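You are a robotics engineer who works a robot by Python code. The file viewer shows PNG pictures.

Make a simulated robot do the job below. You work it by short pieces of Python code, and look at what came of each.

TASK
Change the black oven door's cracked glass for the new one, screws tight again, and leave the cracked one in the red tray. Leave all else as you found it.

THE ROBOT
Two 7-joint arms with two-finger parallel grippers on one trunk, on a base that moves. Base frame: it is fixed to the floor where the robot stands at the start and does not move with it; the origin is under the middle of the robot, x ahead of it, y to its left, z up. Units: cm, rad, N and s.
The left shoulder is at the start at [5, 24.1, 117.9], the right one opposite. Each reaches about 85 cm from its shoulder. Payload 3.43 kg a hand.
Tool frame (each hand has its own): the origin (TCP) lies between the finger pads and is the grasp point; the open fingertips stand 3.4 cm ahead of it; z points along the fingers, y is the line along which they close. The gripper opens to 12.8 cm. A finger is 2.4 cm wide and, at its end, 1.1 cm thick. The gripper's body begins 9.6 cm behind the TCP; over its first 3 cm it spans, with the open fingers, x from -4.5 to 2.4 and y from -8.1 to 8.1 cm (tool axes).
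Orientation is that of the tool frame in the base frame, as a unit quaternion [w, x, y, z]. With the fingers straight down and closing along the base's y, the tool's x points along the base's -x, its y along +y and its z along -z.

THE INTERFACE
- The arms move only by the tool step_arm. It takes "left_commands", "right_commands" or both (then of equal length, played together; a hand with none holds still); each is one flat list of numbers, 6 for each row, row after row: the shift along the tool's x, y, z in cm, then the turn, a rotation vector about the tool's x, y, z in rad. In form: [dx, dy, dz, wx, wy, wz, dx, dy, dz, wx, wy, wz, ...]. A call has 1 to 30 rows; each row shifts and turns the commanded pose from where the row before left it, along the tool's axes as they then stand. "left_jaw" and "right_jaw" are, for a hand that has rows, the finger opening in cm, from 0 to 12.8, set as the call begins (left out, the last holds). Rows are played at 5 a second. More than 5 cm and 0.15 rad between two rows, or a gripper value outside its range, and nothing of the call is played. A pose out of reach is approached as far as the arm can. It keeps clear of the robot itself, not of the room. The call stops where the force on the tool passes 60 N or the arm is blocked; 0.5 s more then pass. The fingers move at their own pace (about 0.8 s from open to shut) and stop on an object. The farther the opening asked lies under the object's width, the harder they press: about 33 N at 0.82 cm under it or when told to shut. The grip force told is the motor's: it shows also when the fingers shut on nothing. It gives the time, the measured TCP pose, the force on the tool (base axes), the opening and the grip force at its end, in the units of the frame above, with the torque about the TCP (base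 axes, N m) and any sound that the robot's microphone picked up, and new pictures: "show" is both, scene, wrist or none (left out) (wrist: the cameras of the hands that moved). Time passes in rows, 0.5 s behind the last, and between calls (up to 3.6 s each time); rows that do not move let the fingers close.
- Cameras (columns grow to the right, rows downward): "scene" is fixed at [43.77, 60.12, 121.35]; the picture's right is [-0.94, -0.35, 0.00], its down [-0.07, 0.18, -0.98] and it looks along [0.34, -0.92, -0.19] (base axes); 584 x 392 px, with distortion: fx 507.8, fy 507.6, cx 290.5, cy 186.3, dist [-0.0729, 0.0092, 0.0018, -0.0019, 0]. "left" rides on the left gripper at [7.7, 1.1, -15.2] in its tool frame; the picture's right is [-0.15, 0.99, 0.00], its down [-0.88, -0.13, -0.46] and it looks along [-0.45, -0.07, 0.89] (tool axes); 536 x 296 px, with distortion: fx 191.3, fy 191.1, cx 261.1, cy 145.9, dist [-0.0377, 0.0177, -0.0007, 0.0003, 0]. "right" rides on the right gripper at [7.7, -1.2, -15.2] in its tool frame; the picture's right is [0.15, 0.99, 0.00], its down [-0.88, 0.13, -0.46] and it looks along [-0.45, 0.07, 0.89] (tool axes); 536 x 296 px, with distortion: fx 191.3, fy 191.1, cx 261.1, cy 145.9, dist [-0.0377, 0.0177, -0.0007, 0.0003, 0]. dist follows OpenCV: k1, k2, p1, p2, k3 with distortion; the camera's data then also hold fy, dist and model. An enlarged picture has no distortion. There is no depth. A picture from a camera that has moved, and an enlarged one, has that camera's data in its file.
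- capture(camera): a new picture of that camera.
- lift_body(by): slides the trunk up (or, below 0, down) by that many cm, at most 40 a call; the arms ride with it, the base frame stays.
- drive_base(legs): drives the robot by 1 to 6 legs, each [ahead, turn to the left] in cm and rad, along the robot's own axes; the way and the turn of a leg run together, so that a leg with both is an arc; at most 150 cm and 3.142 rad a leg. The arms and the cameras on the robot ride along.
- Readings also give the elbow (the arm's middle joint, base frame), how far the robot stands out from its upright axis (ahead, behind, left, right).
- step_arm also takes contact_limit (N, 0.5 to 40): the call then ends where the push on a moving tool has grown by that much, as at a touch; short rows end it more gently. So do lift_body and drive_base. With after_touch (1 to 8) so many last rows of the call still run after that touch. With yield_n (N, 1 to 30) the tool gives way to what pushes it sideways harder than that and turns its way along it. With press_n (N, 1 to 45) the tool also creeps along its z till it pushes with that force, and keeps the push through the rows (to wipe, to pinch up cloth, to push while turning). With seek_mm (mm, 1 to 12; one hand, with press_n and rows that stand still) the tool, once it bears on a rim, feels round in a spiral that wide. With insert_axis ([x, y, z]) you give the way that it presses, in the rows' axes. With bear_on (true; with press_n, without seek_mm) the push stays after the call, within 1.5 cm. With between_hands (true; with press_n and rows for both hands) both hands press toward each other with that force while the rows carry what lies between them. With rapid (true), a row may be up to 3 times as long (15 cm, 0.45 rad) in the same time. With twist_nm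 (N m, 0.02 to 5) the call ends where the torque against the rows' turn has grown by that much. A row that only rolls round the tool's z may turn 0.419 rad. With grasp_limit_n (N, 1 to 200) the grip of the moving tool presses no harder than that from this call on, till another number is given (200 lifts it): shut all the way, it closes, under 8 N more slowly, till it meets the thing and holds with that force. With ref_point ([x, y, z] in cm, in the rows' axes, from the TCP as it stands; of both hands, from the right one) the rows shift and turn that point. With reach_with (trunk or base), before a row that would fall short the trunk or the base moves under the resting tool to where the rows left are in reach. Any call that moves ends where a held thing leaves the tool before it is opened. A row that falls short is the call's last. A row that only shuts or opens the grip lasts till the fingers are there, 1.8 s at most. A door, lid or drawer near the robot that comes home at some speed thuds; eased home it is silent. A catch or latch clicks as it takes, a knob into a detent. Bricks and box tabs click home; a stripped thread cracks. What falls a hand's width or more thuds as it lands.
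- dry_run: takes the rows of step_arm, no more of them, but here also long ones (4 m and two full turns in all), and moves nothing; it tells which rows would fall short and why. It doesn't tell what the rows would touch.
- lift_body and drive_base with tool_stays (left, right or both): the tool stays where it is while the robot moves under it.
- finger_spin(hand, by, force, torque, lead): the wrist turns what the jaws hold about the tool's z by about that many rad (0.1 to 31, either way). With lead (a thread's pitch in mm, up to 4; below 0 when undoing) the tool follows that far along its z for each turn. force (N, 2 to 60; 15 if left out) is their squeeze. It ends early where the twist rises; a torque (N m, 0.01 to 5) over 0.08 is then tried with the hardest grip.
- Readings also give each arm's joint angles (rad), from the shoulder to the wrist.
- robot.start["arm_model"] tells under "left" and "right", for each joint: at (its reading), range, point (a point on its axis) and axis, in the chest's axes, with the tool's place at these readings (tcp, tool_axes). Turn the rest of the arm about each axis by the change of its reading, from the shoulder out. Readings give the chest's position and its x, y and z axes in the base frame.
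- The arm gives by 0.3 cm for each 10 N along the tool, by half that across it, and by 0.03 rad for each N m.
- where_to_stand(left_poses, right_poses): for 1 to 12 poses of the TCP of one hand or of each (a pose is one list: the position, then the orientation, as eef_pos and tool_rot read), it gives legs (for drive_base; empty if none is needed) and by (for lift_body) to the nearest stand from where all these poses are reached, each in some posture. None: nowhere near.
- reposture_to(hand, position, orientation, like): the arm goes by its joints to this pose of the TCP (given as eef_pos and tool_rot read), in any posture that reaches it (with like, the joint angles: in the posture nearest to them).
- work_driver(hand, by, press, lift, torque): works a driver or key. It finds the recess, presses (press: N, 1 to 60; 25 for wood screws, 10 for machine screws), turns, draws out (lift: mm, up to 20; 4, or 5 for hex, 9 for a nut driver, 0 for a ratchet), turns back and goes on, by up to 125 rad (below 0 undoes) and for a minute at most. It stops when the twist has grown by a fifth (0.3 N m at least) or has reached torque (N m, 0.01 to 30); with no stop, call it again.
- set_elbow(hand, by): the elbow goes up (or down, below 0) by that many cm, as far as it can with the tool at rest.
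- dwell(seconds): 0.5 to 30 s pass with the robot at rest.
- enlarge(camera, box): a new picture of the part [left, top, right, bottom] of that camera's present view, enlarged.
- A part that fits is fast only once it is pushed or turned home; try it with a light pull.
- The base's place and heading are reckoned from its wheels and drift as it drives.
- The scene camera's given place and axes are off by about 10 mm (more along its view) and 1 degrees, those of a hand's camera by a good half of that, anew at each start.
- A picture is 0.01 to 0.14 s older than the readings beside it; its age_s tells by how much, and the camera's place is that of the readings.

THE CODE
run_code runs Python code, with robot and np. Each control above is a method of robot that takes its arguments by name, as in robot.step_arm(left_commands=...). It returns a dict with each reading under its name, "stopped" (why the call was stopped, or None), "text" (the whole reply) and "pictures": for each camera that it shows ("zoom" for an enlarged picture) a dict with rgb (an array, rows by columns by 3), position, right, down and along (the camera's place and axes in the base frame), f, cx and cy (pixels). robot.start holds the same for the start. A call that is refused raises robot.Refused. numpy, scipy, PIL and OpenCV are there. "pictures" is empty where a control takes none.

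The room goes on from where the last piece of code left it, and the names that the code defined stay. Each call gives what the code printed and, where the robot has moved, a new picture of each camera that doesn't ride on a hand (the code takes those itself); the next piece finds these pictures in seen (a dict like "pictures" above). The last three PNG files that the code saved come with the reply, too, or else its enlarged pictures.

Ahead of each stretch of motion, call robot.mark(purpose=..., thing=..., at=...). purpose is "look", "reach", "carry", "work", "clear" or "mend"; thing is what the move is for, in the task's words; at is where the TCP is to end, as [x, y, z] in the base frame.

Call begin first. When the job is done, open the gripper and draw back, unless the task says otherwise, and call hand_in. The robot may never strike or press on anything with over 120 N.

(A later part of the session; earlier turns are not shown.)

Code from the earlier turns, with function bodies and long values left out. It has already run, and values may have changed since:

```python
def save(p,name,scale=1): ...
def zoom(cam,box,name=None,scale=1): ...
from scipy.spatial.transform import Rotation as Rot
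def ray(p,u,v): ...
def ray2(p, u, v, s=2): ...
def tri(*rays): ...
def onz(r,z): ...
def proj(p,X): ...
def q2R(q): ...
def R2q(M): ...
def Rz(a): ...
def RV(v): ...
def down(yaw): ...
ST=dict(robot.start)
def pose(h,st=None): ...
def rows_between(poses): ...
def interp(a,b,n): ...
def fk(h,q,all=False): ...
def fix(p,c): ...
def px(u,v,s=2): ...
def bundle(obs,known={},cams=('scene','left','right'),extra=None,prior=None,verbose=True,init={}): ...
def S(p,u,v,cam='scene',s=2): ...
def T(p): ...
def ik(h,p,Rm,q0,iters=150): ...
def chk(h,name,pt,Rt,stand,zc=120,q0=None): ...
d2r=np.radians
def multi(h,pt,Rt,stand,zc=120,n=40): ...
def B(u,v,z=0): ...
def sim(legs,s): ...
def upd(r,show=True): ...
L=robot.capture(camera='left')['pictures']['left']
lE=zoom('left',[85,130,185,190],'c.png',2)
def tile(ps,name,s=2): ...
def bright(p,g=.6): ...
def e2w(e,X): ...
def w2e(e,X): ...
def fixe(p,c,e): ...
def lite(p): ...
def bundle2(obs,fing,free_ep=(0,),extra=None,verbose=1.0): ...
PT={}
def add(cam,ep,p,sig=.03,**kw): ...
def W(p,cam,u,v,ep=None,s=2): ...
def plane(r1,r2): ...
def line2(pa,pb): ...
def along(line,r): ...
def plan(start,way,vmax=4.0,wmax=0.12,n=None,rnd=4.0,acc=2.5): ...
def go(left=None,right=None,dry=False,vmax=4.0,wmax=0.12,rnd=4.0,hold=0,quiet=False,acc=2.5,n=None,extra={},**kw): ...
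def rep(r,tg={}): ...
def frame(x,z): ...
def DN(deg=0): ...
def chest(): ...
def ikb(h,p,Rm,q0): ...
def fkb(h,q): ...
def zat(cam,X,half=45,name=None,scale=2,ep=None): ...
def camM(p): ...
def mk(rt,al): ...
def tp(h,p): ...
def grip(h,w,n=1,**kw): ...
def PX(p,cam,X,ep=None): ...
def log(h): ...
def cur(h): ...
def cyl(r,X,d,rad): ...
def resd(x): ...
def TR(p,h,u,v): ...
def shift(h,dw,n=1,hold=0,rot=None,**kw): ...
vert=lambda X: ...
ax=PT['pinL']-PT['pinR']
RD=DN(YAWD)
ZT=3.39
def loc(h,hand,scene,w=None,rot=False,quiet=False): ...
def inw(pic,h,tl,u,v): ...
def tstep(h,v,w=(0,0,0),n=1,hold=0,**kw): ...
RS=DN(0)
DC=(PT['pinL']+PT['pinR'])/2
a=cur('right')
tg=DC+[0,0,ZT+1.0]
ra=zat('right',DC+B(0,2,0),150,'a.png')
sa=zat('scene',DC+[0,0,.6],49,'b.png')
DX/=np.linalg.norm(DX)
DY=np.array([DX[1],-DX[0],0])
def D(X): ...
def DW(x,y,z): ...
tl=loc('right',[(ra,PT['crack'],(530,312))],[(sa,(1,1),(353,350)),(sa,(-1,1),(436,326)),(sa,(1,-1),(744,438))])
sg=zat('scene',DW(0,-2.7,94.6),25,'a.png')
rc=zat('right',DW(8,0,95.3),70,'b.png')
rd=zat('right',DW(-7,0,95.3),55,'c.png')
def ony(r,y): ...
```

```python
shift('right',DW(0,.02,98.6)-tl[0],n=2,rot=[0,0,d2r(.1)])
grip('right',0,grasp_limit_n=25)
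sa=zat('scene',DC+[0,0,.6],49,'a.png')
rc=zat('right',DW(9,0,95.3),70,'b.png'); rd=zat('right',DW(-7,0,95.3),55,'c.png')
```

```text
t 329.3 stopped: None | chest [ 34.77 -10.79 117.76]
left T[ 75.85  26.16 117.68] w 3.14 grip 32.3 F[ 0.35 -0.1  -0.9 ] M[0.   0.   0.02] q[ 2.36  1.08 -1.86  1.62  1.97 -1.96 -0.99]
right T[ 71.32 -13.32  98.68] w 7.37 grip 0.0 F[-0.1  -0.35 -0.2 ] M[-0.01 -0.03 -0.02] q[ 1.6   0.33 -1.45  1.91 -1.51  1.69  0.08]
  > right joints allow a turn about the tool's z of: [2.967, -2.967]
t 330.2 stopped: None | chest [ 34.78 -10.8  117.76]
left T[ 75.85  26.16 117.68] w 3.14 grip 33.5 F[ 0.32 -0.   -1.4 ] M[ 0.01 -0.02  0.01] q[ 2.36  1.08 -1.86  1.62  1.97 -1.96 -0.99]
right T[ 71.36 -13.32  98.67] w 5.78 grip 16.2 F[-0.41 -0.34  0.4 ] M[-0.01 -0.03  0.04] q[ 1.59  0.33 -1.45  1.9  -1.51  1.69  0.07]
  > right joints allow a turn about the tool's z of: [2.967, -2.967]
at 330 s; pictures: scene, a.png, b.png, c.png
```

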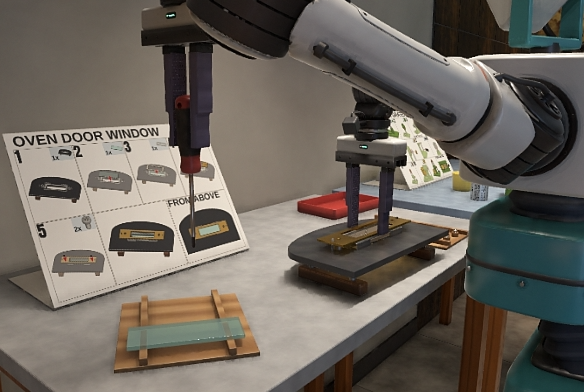

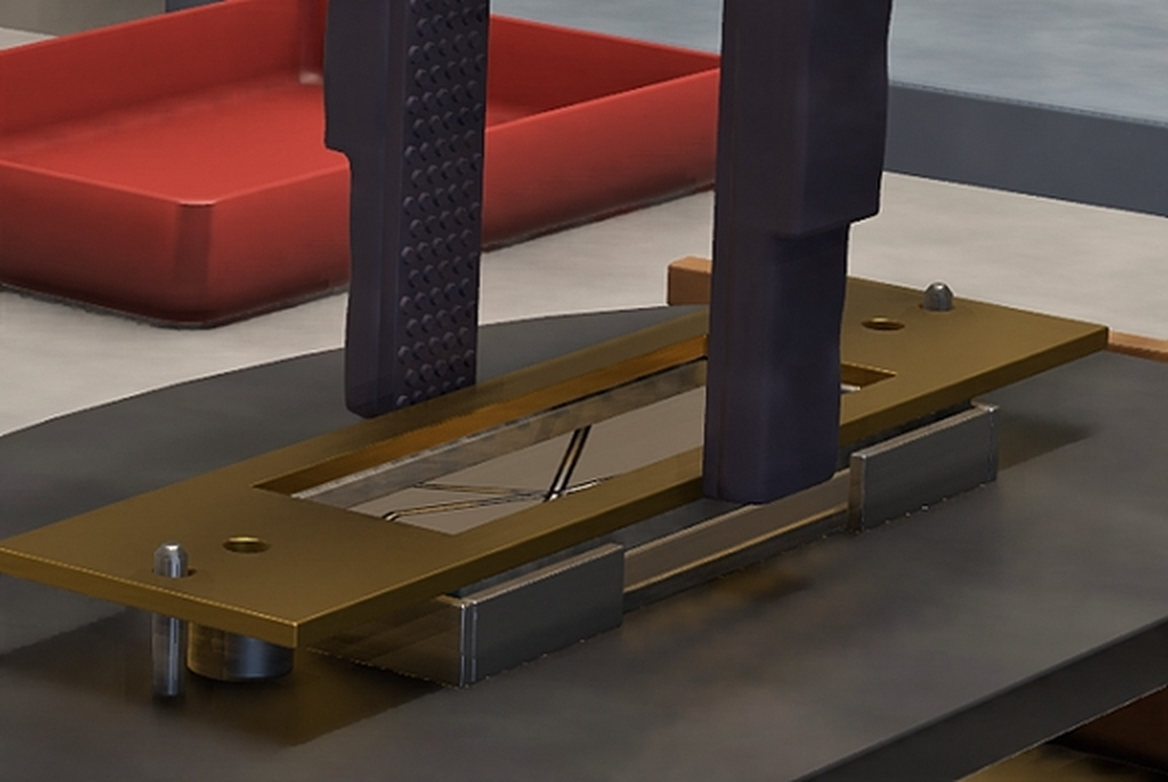

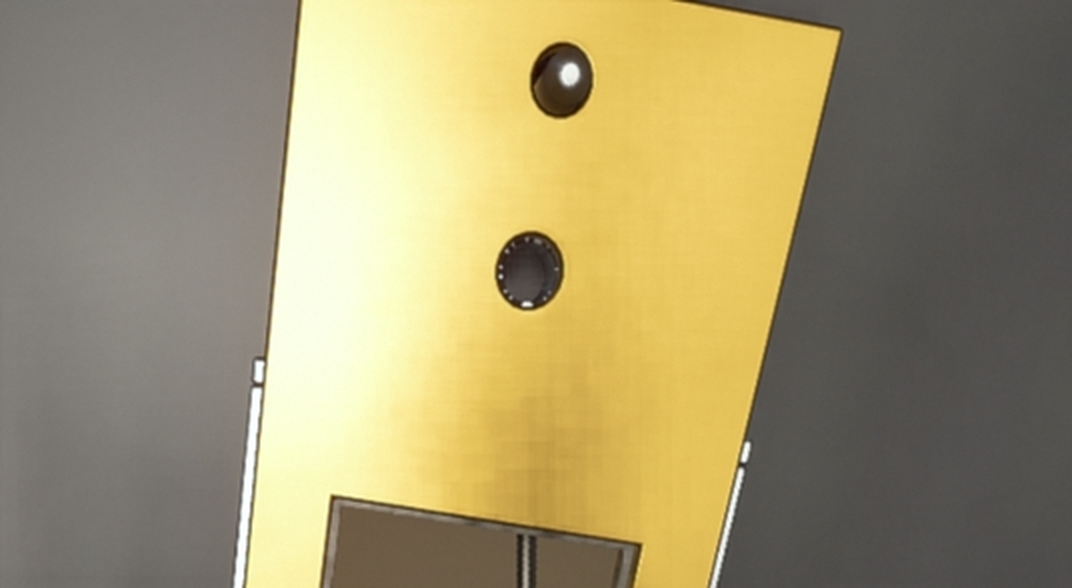

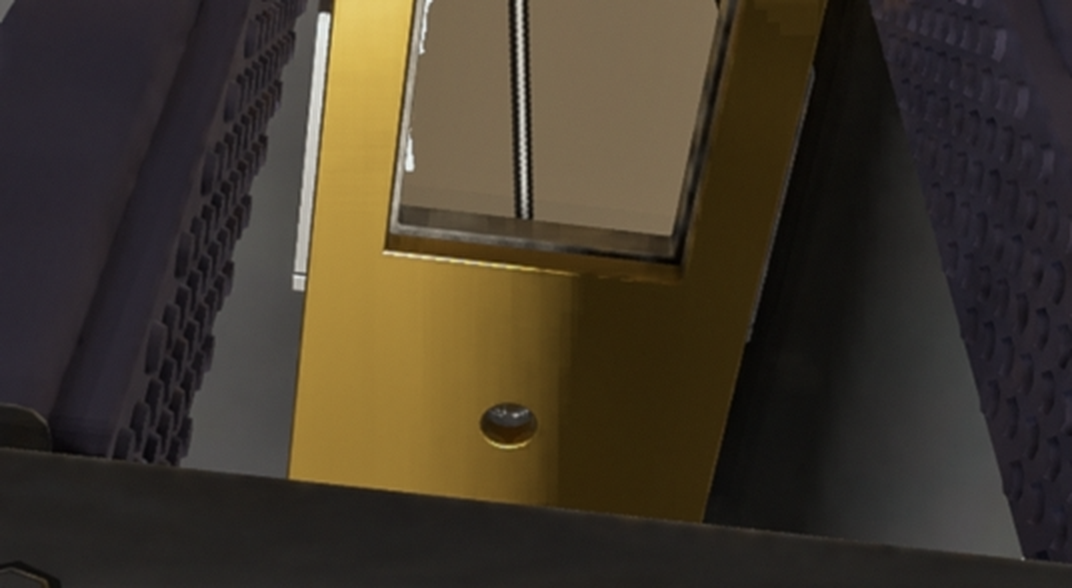

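```python
tl=loc('right',[(rc,PT['pinL'],(569,73))],[(sa,(1,-1),(703,498))]); print(D(tl[0]),'tips z',tl[0][2]-ZT); TLP=tl
PLATE_T={'holeL':onz(TR(rc,'right',530,270),tl[0][2]-95.69),'holeR':onz(TR(rd,'right',509,426),tl[0][2]-95.69)}; print(PLATE_T)
# door outline near the rest, from the left camera's picture taken on arrival
print([T(onz(W(L,'left',u,v),93.8))[:2] for u,v in [(213,2),(250,110),(288,200),(310,218),(350,238),(400,252),(480,257)]])
print('rails',T(PT['rl1']),T(PT['rl2']),T(onz(W(lE,'left',755,287),89.68)),T(onz(W(lE,'left',797,283),89.68)),T(PT['rl3']),T(PT['rl4']))
```

```text
loc shift [ 0.1  -0.05  0.05] [ 0.01 -0.   -0.08] res mm 0.31729813900573944
[ 0.05 -0.05 98.74] tips z 95.34759879966424
{'holeL': array([ 9.11, -0.02,  3.05]), 'holeR': array([-9.15,  0.02,  3.05])}
[array([ 61.99, -29.66]), array([ 68.31, -30.29]), array([ 74.96, -30.3 ]), array([ 76.64, -29.11]), array([ 78.79, -26.42]), array([ 80.63, -22.61]), array([ 82.09, -15.99])]
rails [ 63.12 -34.72  89.65] [ 63.12 -45.65  89.71] [ 87.98 -35.71  89.68] [ 88.02 -34.75  89.68] [ 88.07 -46.83  89.58] [ 88.1  -45.93  89.6 ]
at 330 s; pictures: none, as the robot has not moved
```

```python
PLREST=B(84.2,-40.8,93.04)
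robot.mark(purpose='carry',thing='brass retaining plate',at=[float(x) for x in PLREST])
r=shift('right',[0,0,1.3],n=2,contact_limit=10)
sa=zat('scene',DC+[0,0,.6],49,'a.png')
if r['stopped'] is None:
    a=cur('right')
    go(right=[(a[0]+[0,0,2],a[1]),(PLREST+[0,0,8],RS),(PLREST+[0,0,1.2],RS)],hold=1,rnd=2.5,vmax=3.5)
    ra=zat('right',PLREST+B(0,2,-3.3),150,'b.png')
    sb=zat('scene',PLREST+[0,0,-2],49,'c.png')
```

```text
t 331.1 stopped: None | chest [ 34.79 -10.8  117.76]
left T[ 75.87  26.16 117.68] w 3.14 grip 32.8 F[ 0.23  0.6  -0.4 ] M[0.02 0.02 0.01] q[ 2.36  1.08 -1.86  1.62  1.97 -1.96 -0.99]
right T[ 71.35 -13.44  99.86] w 5.78 grip 23.6 F[ 0.38 -0.51 -1.7 ] M[ 0.    0.02 -0.01] q[ 1.62  0.33 -1.43  1.9  -1.48  1.71  0.07]
  > right joints allow a turn about the tool's z of: [2.967, -2.967]
t 334.1 stopped: None | chest [ 34.92 -10.88 118.19]
left T[ 75.88  26.15 117.67] w 3.14 grip 32.2 F[ 0.73  0.34 -0.6 ] M[ 0.03  0.02 -0.01] q[ 2.36  1.08 -1.86  1.63  1.97 -1.96 -0.99]
right T[ 84.05 -41.12  94.24] w 5.78 grip 23.2 F[ 0.63 -0.64 -3.4 ] M[-0.03  0.01  0.02] q[ 1.46  0.93 -1.43  1.63 -1.64  1.63 -0.87] err [-0.15 -0.32 -0.  ] [-0.09  0.07 -0.14] deg
  > right joints allow a turn about the tool's z of: [3.84, -2.094]
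at 334 s; pictures: scene, a.png, b.png, c.png
```

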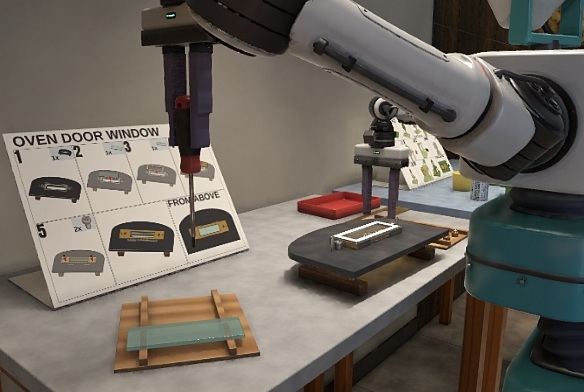

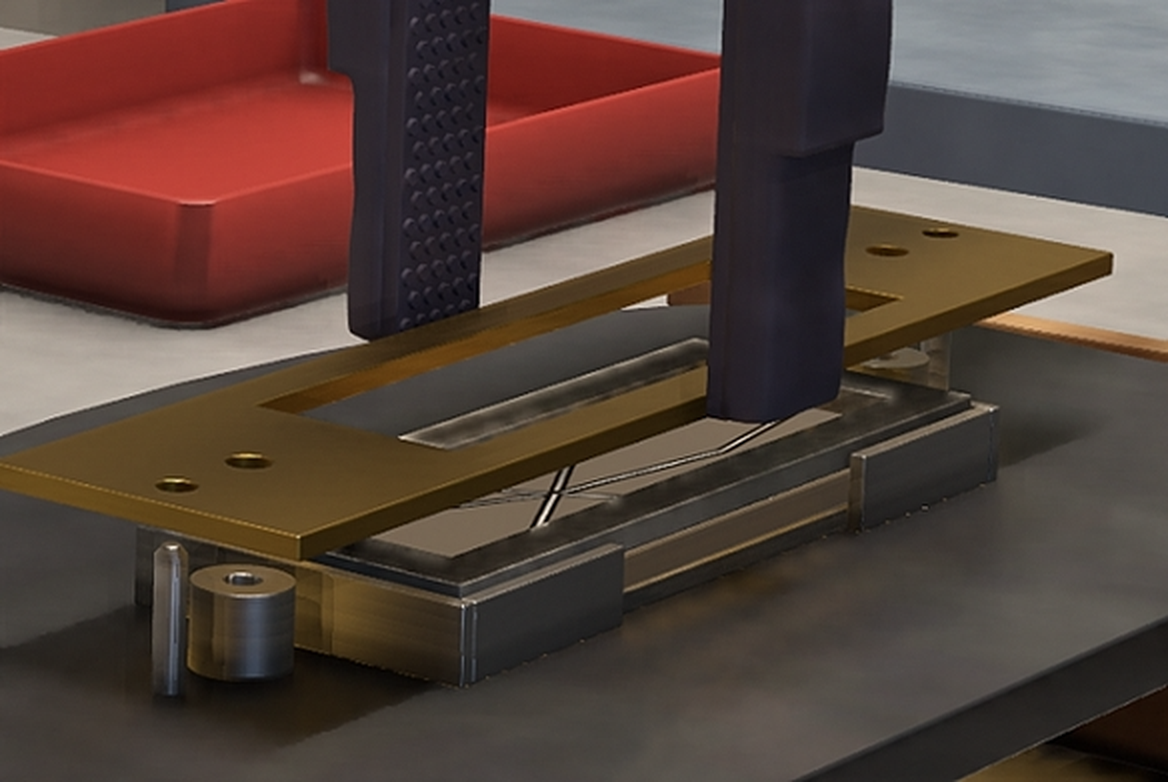

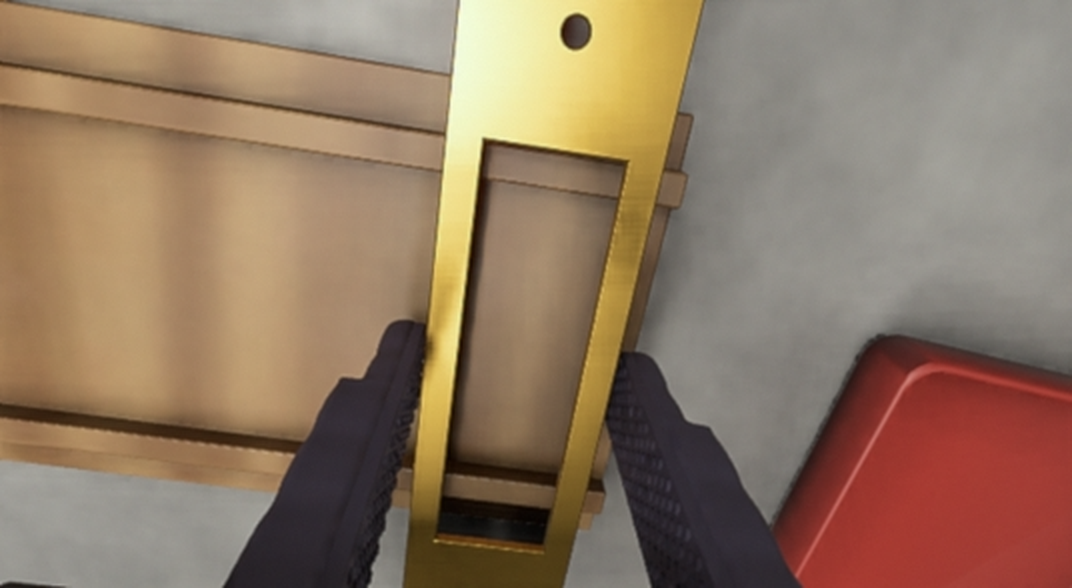

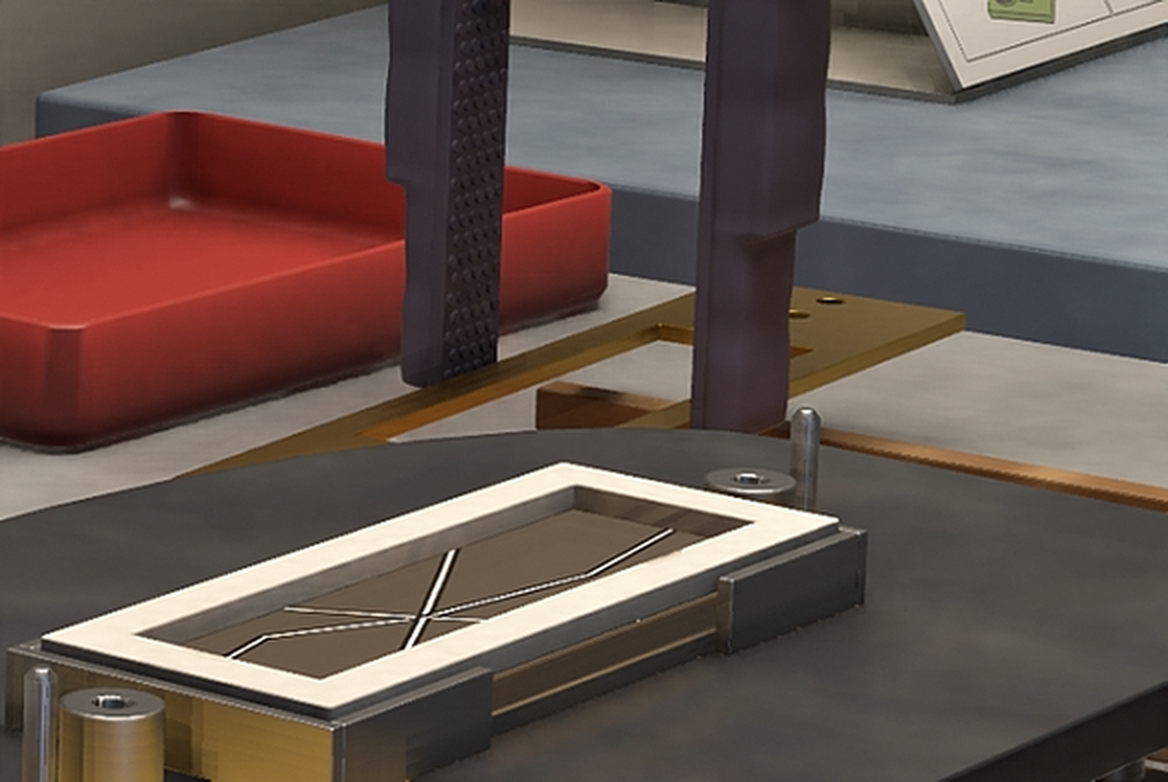

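```python
r=shift('right',[0,0,-1.5],n=3,contact_limit=4)
PLP=cur('right'); print(T(PLP[0]))
grip('right',7.2)
ra=zat('right',PLREST+B(0,2,-3.3),150,'c.png'); plpic=(ra,cur('right'))
a=cur('right'); tg=DW(0,0,95.3+ZT+.9)
robot.mark(purpose='reach',thing='metal frame on the glass',at=[float(x) for x in DW(0,0,98.2)])
go(right=[(a[0]+[0,0,8.5],a[1]),(tg+B(1,-3,2.5),RD),(tg,RD)],hold=1,rnd=3)
rc=zat('right',DW(7.5,0,95.3),75,'a.png'); rd=zat('right',DW(-7,0,95.3),55,'b.png')
sa=zat('scene',DC+[0,0,.6],49)
```

```text
t 335.4 stopped: stopped in row 3 (right hand): the force on the tool changed by as much as was asked; the commanded pose now lies on the row's line, as far along as the tool got | chest [ 34.91 -10.87 118.18]
left T[ 75.86  26.16 117.66] w 3.14 grip 32.1 F[-0.13 -0.25 -0.8 ] M[-0.03 -0.02  0.01] q[ 2.36  1.08 -1.86  1.63  1.97 -1.96 -0.99]
right T[ 83.96 -40.82  93.13] w 5.78 grip 23.5 F[ 0.73  0.97 -1.2 ] M[ 0.02 -0.02  0.02] q[ 1.44  0.92 -1.43  1.63 -1.65  1.61 -0.87]
  > right joints allow a turn about the tool's z of: [3.84, -2.094]
  > stopped in row 3 (right hand): the force on the tool changed by as much as was asked; the commanded pose now lies on the row's line, as far along as the tool got
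[ 84.01 -40.77  93.13]
t 336.2 stopped: None | chest [ 34.9  -10.87 118.19]
left T[ 75.85  26.16 117.68] w 3.14 grip 32.5 F[ 0.44  0.25 -0.5 ] M[ 0.03 -0.    0.03] q[ 2.36  1.08 -1.86  1.63  1.97 -1.96 -0.99]
right T[ 83.97 -40.83  93.13] w 7.16 grip 0.0 F[0.26 1.14 0.7 ] M[ 0.   -0.01  0.  ] q[ 1.44  0.92 -1.43  1.63 -1.65  1.61 -0.87]
  > right joints allow a turn about the tool's z of: [3.84, -2.094]
t 339.3 stopped: None | chest [ 34.84 -11.   118.44]
left T[ 75.85  26.16 117.68] w 3.14 grip 32.8 F[-0.32 -0.63 -0.5 ] M[ 0.03 -0.02  0.  ] q[ 2.35  1.09 -1.86  1.64  1.96 -1.95 -0.99]
right T[ 71.5  -13.51  99.71] w 7.16 grip 0.0 F[-0.25  0.13  0.4 ] M[-0.02 -0.05  0.03] q[ 1.57  0.33 -1.41  1.9  -1.52  1.72  0.07] err [ 0.   -0.09  0.12] [0.14 0.18 0.13] deg
  > right joints allow a turn about the tool's z of: [2.967, -2.967]
at 339 s; pictures: scene, c.png, a.png, b.png
```

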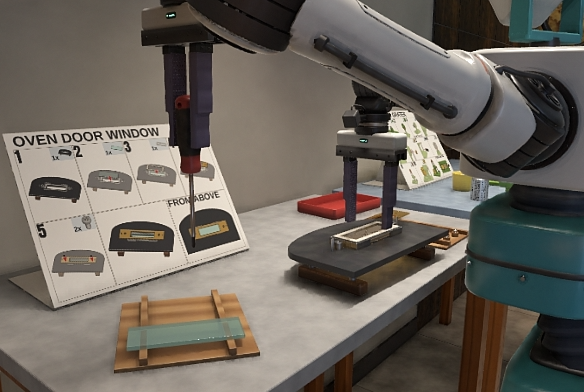

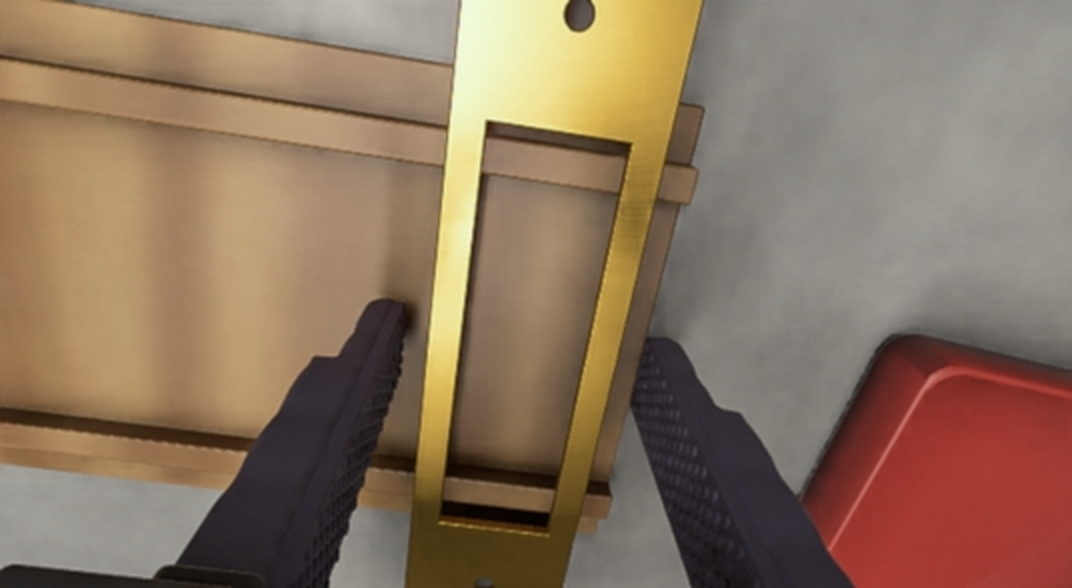

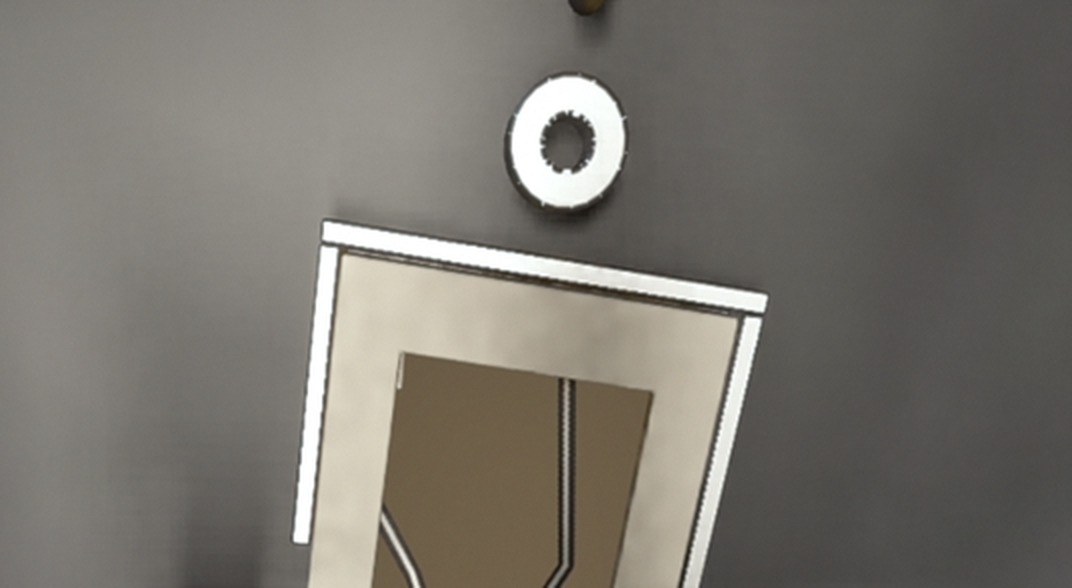

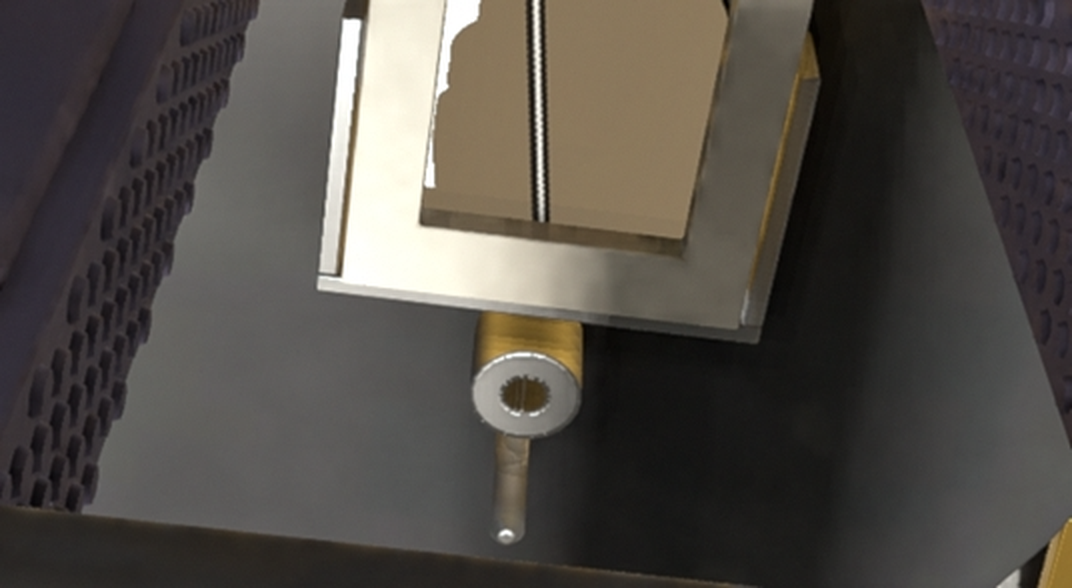

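```python
sa=zoom('scene',[320,205,408,264],'a.png',2)
```

```text
at 339 s; pictures: a.png
```

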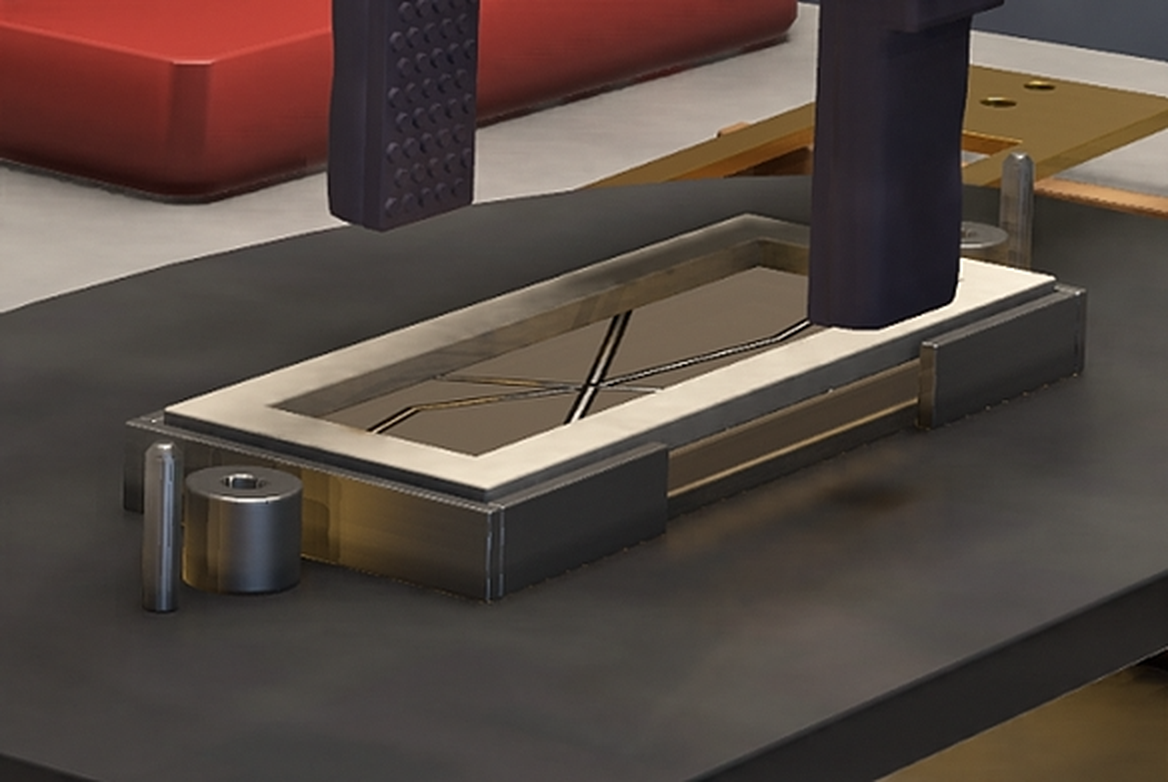

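```python
tl=loc('right',[(rd,PT['pinR'],(506,536))],[(sa,(1,1),(379,232)),(sa,(-1,1),(472,203)),(sa,(1,-1),(808,322))]); print(D(tl[0]))
REF={}
for nm,pic,uv,sv in [('wNL',rc,(323,220),(487,510)),('wFL',rc,(768,295),(126,424)),('wNR',rd,(317,289),(1086,291)),('bossL',rc,(567,142),(243,482)),('fNL',rc,(341,252),(487,490)),('fFL',rc,(738,319),(164,412)),('fNR',rd,(340,275),(1055,278)),('fFR',rd,(739,325),(748,214)),('gapNL',rc,(293,544),(667,449))]:
    X,e=tri(inw(pic,'right',tl,*uv),W(sa,'scene',*sv)); REF[nm]=X; print(nm,D(X),e)
for nm,pic,uv,z in [('wFR',rd,(757,342),95.06),('bossR',rd,(525,395),D(REF['bossL'])[2]),('inNL',rc,(339,247),95.06),('inFL',rc,(746,316),95.06),('inNR',rd,(336,276),95.06),('inFR',rd,(741,327),95.06)]:
    REF[nm]=onz(inw(pic,'right',tl,*uv),z); print(nm,D(REF[nm]))
print(np.degrees(Rot.from_matrix(tl[1].T@RD).as_rotvec()))
```

```text
loc shift [-0.06 -0.11  0.04] [-0.07  0.03  0.03] res mm 0.3882033649295735
[-0.1  -0.02 99.83]
wNL [ 7.79 -3.05 95.06] [0.02 0.02]
wFL [ 7.79  3.08 94.99] [0.03 0.03]
wNR [-7.83 -3.06 95.04] [0.02 0.02]
bossL [ 9.16  0.   95.1 ] [0.03 0.03]
fNL [ 7.44 -2.77 95.2 ] [0. 0.]
fFL [ 7.43  2.71 95.17] [0.01 0.01]
fNR [-7.38 -2.77 95.26] [0.03 0.03]
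fFR [-7.4   2.71 95.26] [0.04 0.04]
gapNL [ 3.46 -3.04 94.98] [0.01 0.01]
wFR [-7.78  3.08 95.06]
bossR [-9.17  0.01 95.1 ]
inNL [ 7.49 -2.82 95.06]
inFL [ 7.47  2.82 95.06]
inNR [-7.53 -2.81 95.06]
inFR [-7.55  2.81 95.06]
[-0.18  0.02  0.06]
at 339 s; pictures: none, as the robot has not moved
```

```python
shift('right',DW(0.02,-.03,98.27)-tl[0],n=2)
sa=zoom('scene',[320,205,408,264],'a.png',2)
rc=zat('right',DW(7.5,0,95.3),75,'b.png')
for z in (94.7,94.88,95.05): print(z,PX(sa,'scene',DW(1.17,-.03-ST['right_width']/2-.06,z)))
```

```text
t 340.0 stopped: None | chest [ 34.84 -10.99 118.44]
left T[ 75.86  26.17 117.67] w 3.14 grip 32.5 F[-0.04 -0.54 -0.4 ] M[-0.02 -0.02  0.04] q[ 2.35  1.09 -1.86  1.64  1.96 -1.95 -0.99]
right T[ 71.55 -13.3   98.07] w 7.16 grip 0.1 F[-0.6   0.54 -0.7 ] M[ 0.01 -0.01 -0.01] q[ 1.54  0.33 -1.44  1.9  -1.55  1.7   0.07]
  > right joints allow a turn about the tool's z of: [2.967, -2.967]
94.7 [794.99 443.48]
94.88 [795.53 431.19]
95.05 [796.04 419.57]
at 340 s; pictures: scene, a.png, b.png
```

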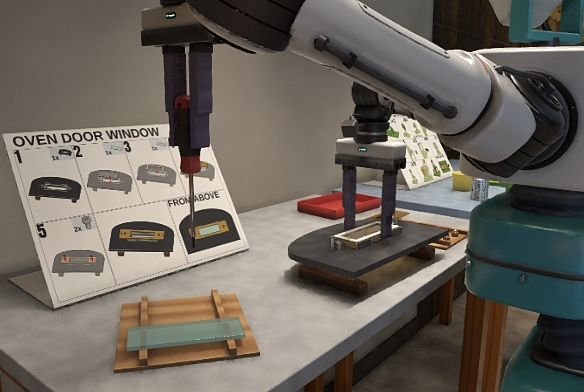

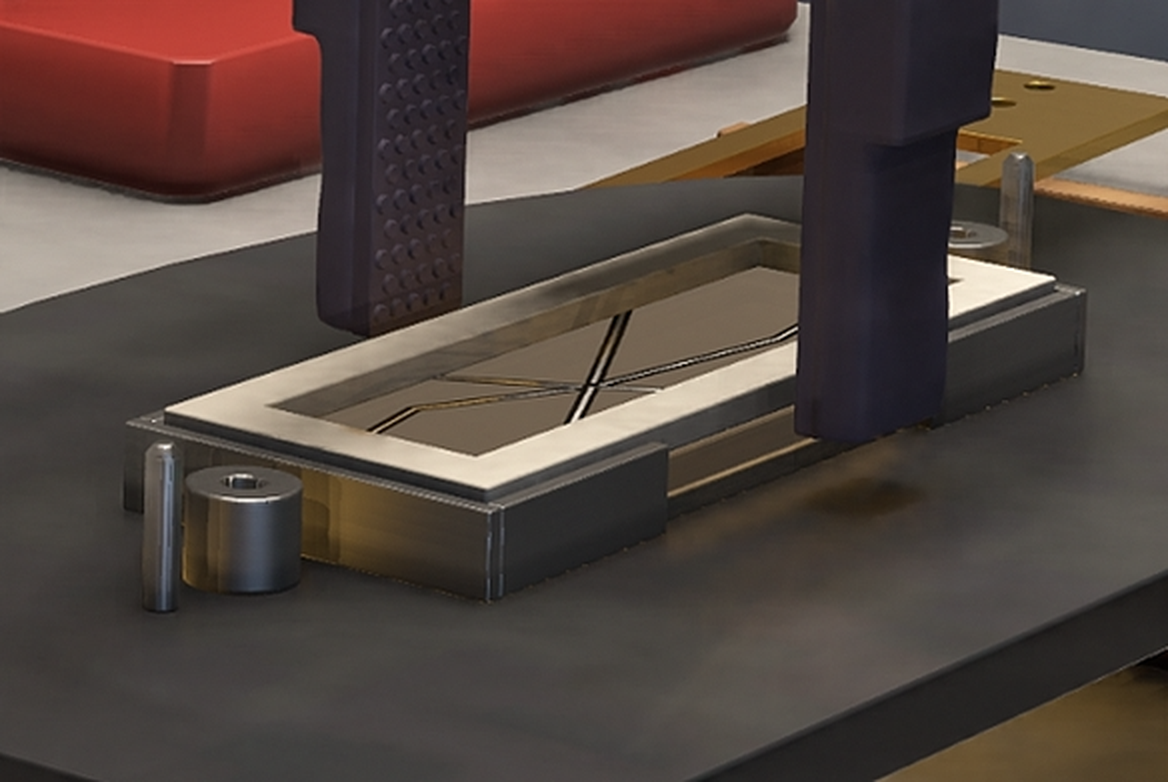

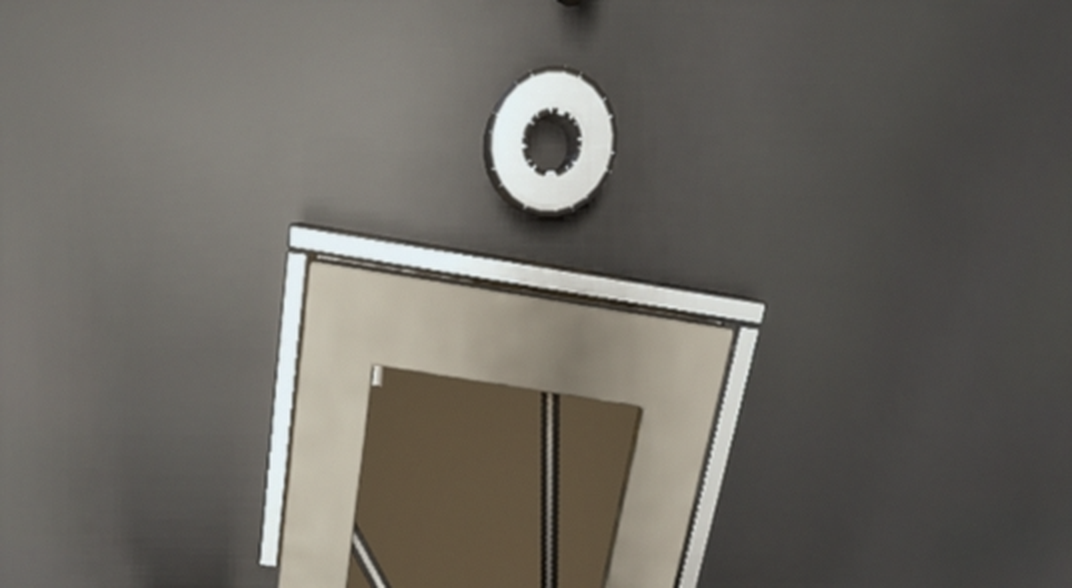

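```python
grip('right',0,grasp_limit_n=18)
FRREST=B(74.3,-40.8,93.19)
robot.mark(purpose='carry',thing='metal frame',at=[float(x) for x in FRREST])
r=shift('right',[0,0,1.3],n=2,contact_limit=8)
sa=zoom('scene',[320,205,408,264],'a.png',2)
if r['stopped'] is None and r['right_width']>5:
    a=cur('right')
    go(right=[(a[0]+[0,0,2],a[1]),(FRREST+[0,0,8],RS),(FRREST+[0,0,1.2],RS)],hold=1,rnd=2.5,vmax=3.5)
    ra=zat('right',FRREST+B(0,2,-3.3),150,'b.png')
    sb=zoom('scene',[320,205,408,264],'c.png',2)
```

```text
t 341.3 stopped: None | chest [ 34.84 -10.99 118.44]
left T[ 75.86  26.16 117.68] w 3.14 grip 32.8 F[-0.09  0.29 -1.  ] M[-0.02  0.03  0.01] q[ 2.35  1.09 -1.86  1.64  1.96 -1.95 -0.99]
right T[ 71.56 -13.3   98.04] w 5.45 grip 15.9 F[-1.08 -0.24 -0.3 ] M[ 0.02 -0.02  0.01] q[ 1.54  0.33 -1.44  1.9  -1.55  1.7   0.07]
  > right joints allow a turn about the tool's z of: [2.967, -2.967]
t 342.2 stopped: None | chest [ 34.84 -10.99 118.44]
left T[ 75.85  26.16 117.68] w 3.14 grip 32.7 F[-0.63  0.64 -0.8 ] M[-0.01 -0.06  0.04] q[ 2.35  1.09 -1.86  1.64  1.96 -1.95 -0.99]
right T[ 71.44 -13.37  99.39] w 5.45 grip 16.0 F[ 0.03 -0.41 -0.6 ] M[0.01 0.03 0.  ] q[ 1.57  0.32 -1.42  1.9  -1.52  1.72  0.07]
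  > right joints allow a turn about the tool's z of: [2.967, -2.967]
t 345.0 stopped: None | chest [ 34.84 -10.99 118.44]
left T[ 75.86  26.16 117.68] w 3.14 grip 32.8 F[-0.66  0.42 -0.6 ] M[0.01 0.01 0.  ] q[ 2.35  1.09 -1.86  1.64  1.96 -1.95 -0.99]
right T[ 74.39 -40.77  94.02] w 5.45 grip 16.1 F[0.73 0.03 0.8 ] M[0.01 0.01 0.  ] q[ 1.35  1.16 -1.34  2.05 -1.63  1.63 -0.7 ] err [ 0.09  0.03 -0.37] [ 0.35 -0.11  0.18] deg
  > right joints allow a turn about the tool's z of: [3.665, -2.269]
at 345 s; pictures: scene, a.png, b.png, c.png
```

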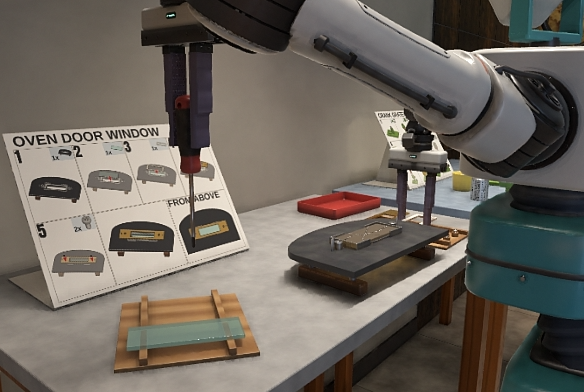

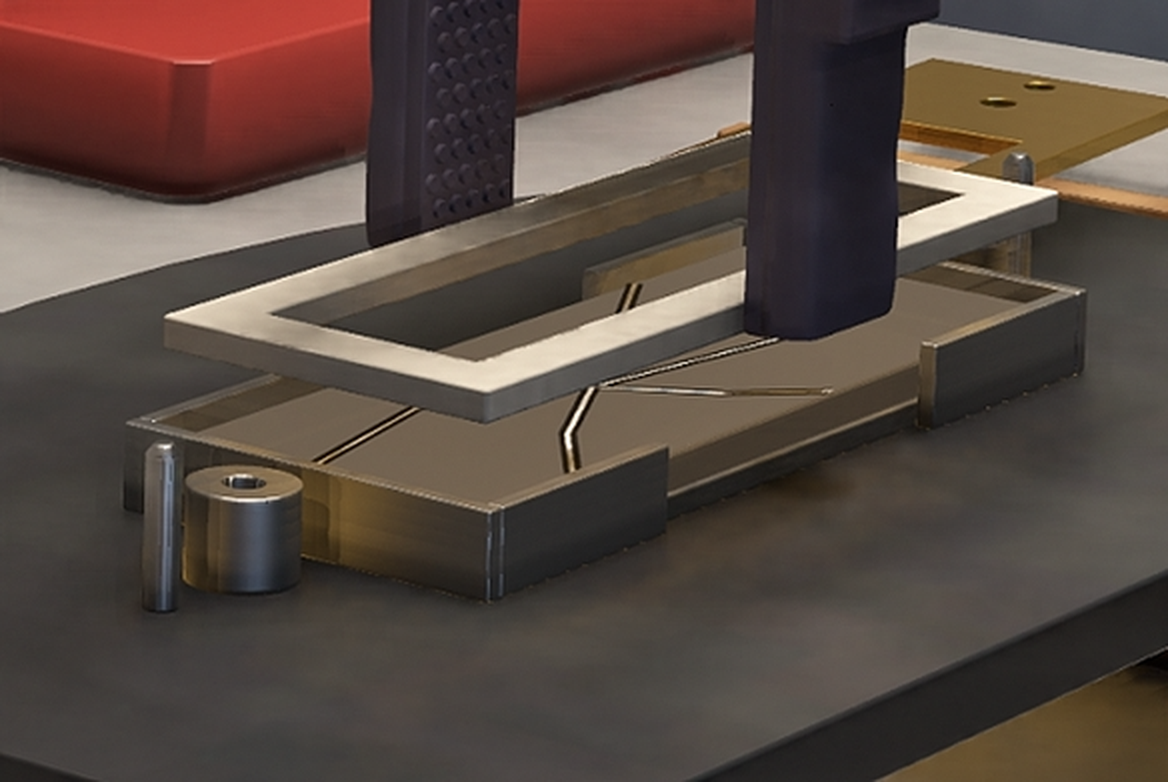

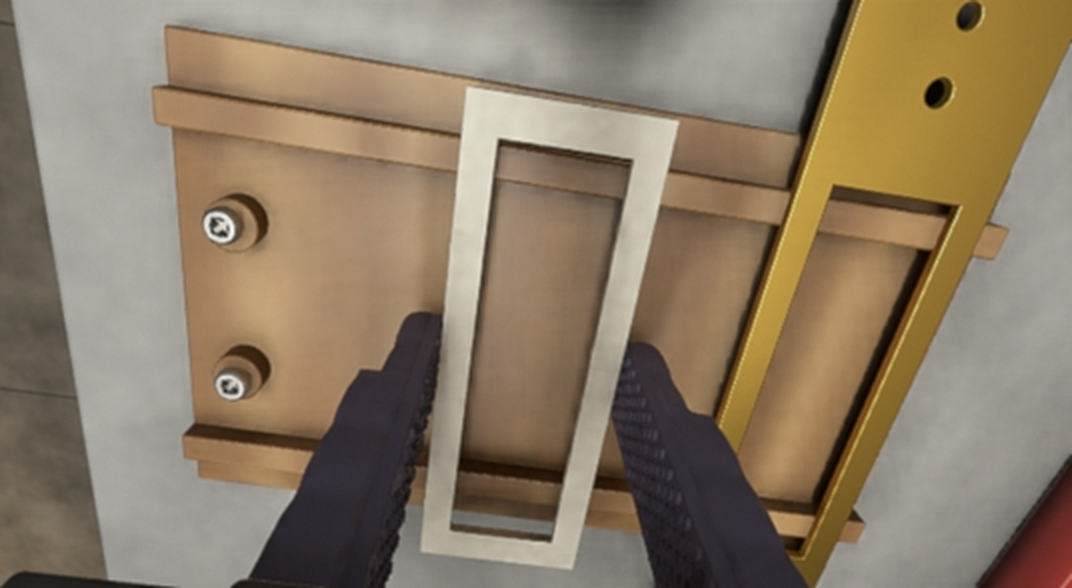

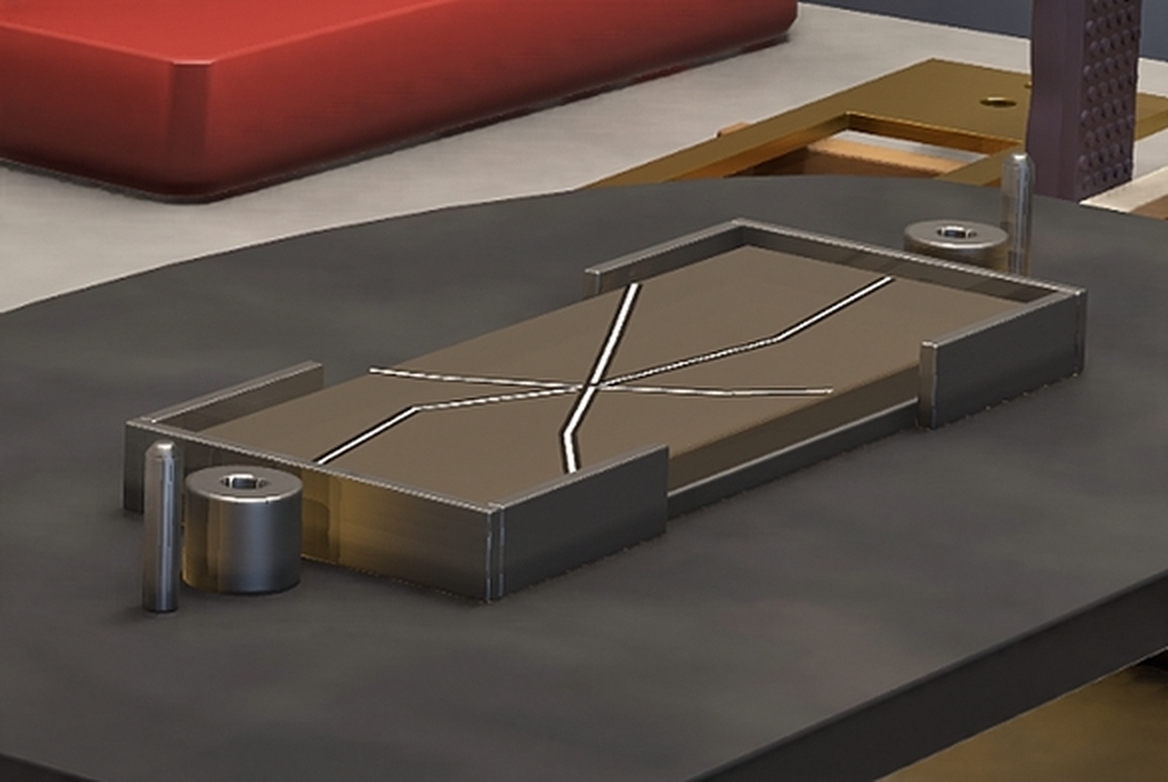

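```python
r=shift('right',[0,0,-1.2],n=3,contact_limit=4)
FRP=cur('right'); print(T(FRP[0]))
grip('right',7.0)
ra=zat('right',FRREST+B(0,2,-3.3),150,'c.png'); frpic=(ra,cur('right'))
a=cur('right'); tg=DW(0,0,95.1+ZT+.7)
robot.mark(purpose='reach',thing='cracked glass',at=[float(x) for x in DW(0,0,97.67)])
go(right=[(a[0]+[0,0,8.5],a[1]),(tg+B(0,-3,2.5),RD),(tg,RD)],hold=1,rnd=3)
rc=zat('right',DW(7.5,0,95.3),75,'a.png'); rd=zat('right',DW(-7,0,95.3),55)
sa=zoom('scene',[320,205,408,264]); tile([rc,rd],'a.png'); save(sa,'b.png',2)
```

```text
t 346.1 stopped: None | chest [ 34.77 -10.86 118.5 ]
left T[ 75.85  26.17 117.67] w 3.14 grip 32.8 F[-0.47  0.16 -0.7 ] M[-0.03  0.01 -0.02] q[ 2.35  1.09 -1.86  1.64  1.96 -1.95 -0.99]
right T[ 74.39 -40.87  93.1 ] w 5.45 grip 15.9 F[-0.82  0.58  1.8 ] M[-0.03  0.01  0.  ] q[ 1.35  1.16 -1.38  2.04 -1.65  1.6  -0.7 ]
  > right joints allow a turn about the tool's z of: [3.665, -2.269]
[ 74.37 -40.83  93.11]
t 346.7 stopped: None | chest [ 34.77 -10.87 118.5 ]
left T[ 75.86  26.16 117.67] w 3.14 grip 32.8 F[ 0.6  -0.23 -1.2 ] M[-0.    0.04  0.  ] q[ 2.35  1.09 -1.86  1.64  1.96 -1.95 -0.99]
right T[ 74.43 -40.86  92.93] w 7.03 grip 0.1 F[0.13 0.25 0.7 ] M[-0.03  0.01  0.  ] q[ 1.35  1.16 -1.38  2.05 -1.65  1.6  -0.7 ]
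  > right joints allow a turn about the tool's z of: [3.665, -2.269]
t 349.4 stopped: None | chest [ 34.84 -10.9  117.95]
left T[ 75.86  26.15 117.68] w 3.14 grip 33.1 F[ 0.45  0.57 -0.6 ] M[ 0.02 -0.03 -0.03] q[ 2.36  1.08 -1.85  1.63  1.97 -1.96 -0.99]
right T[ 71.44 -13.17  99.21] w 7.03 grip 0.0 F[-0.38 -0.44 -0.3 ] M[ 0.04 -0.02 -0.01] q[ 1.6   0.32 -1.45  1.89 -1.5   1.69  0.07] err [-0.06  0.24  0.02] [-0.14 -0.18 -0.03] deg
  > right joints allow a turn about the tool's z of: [2.967, -2.967]
at 349 s; pictures: scene, c.png, a.png, b.png
```

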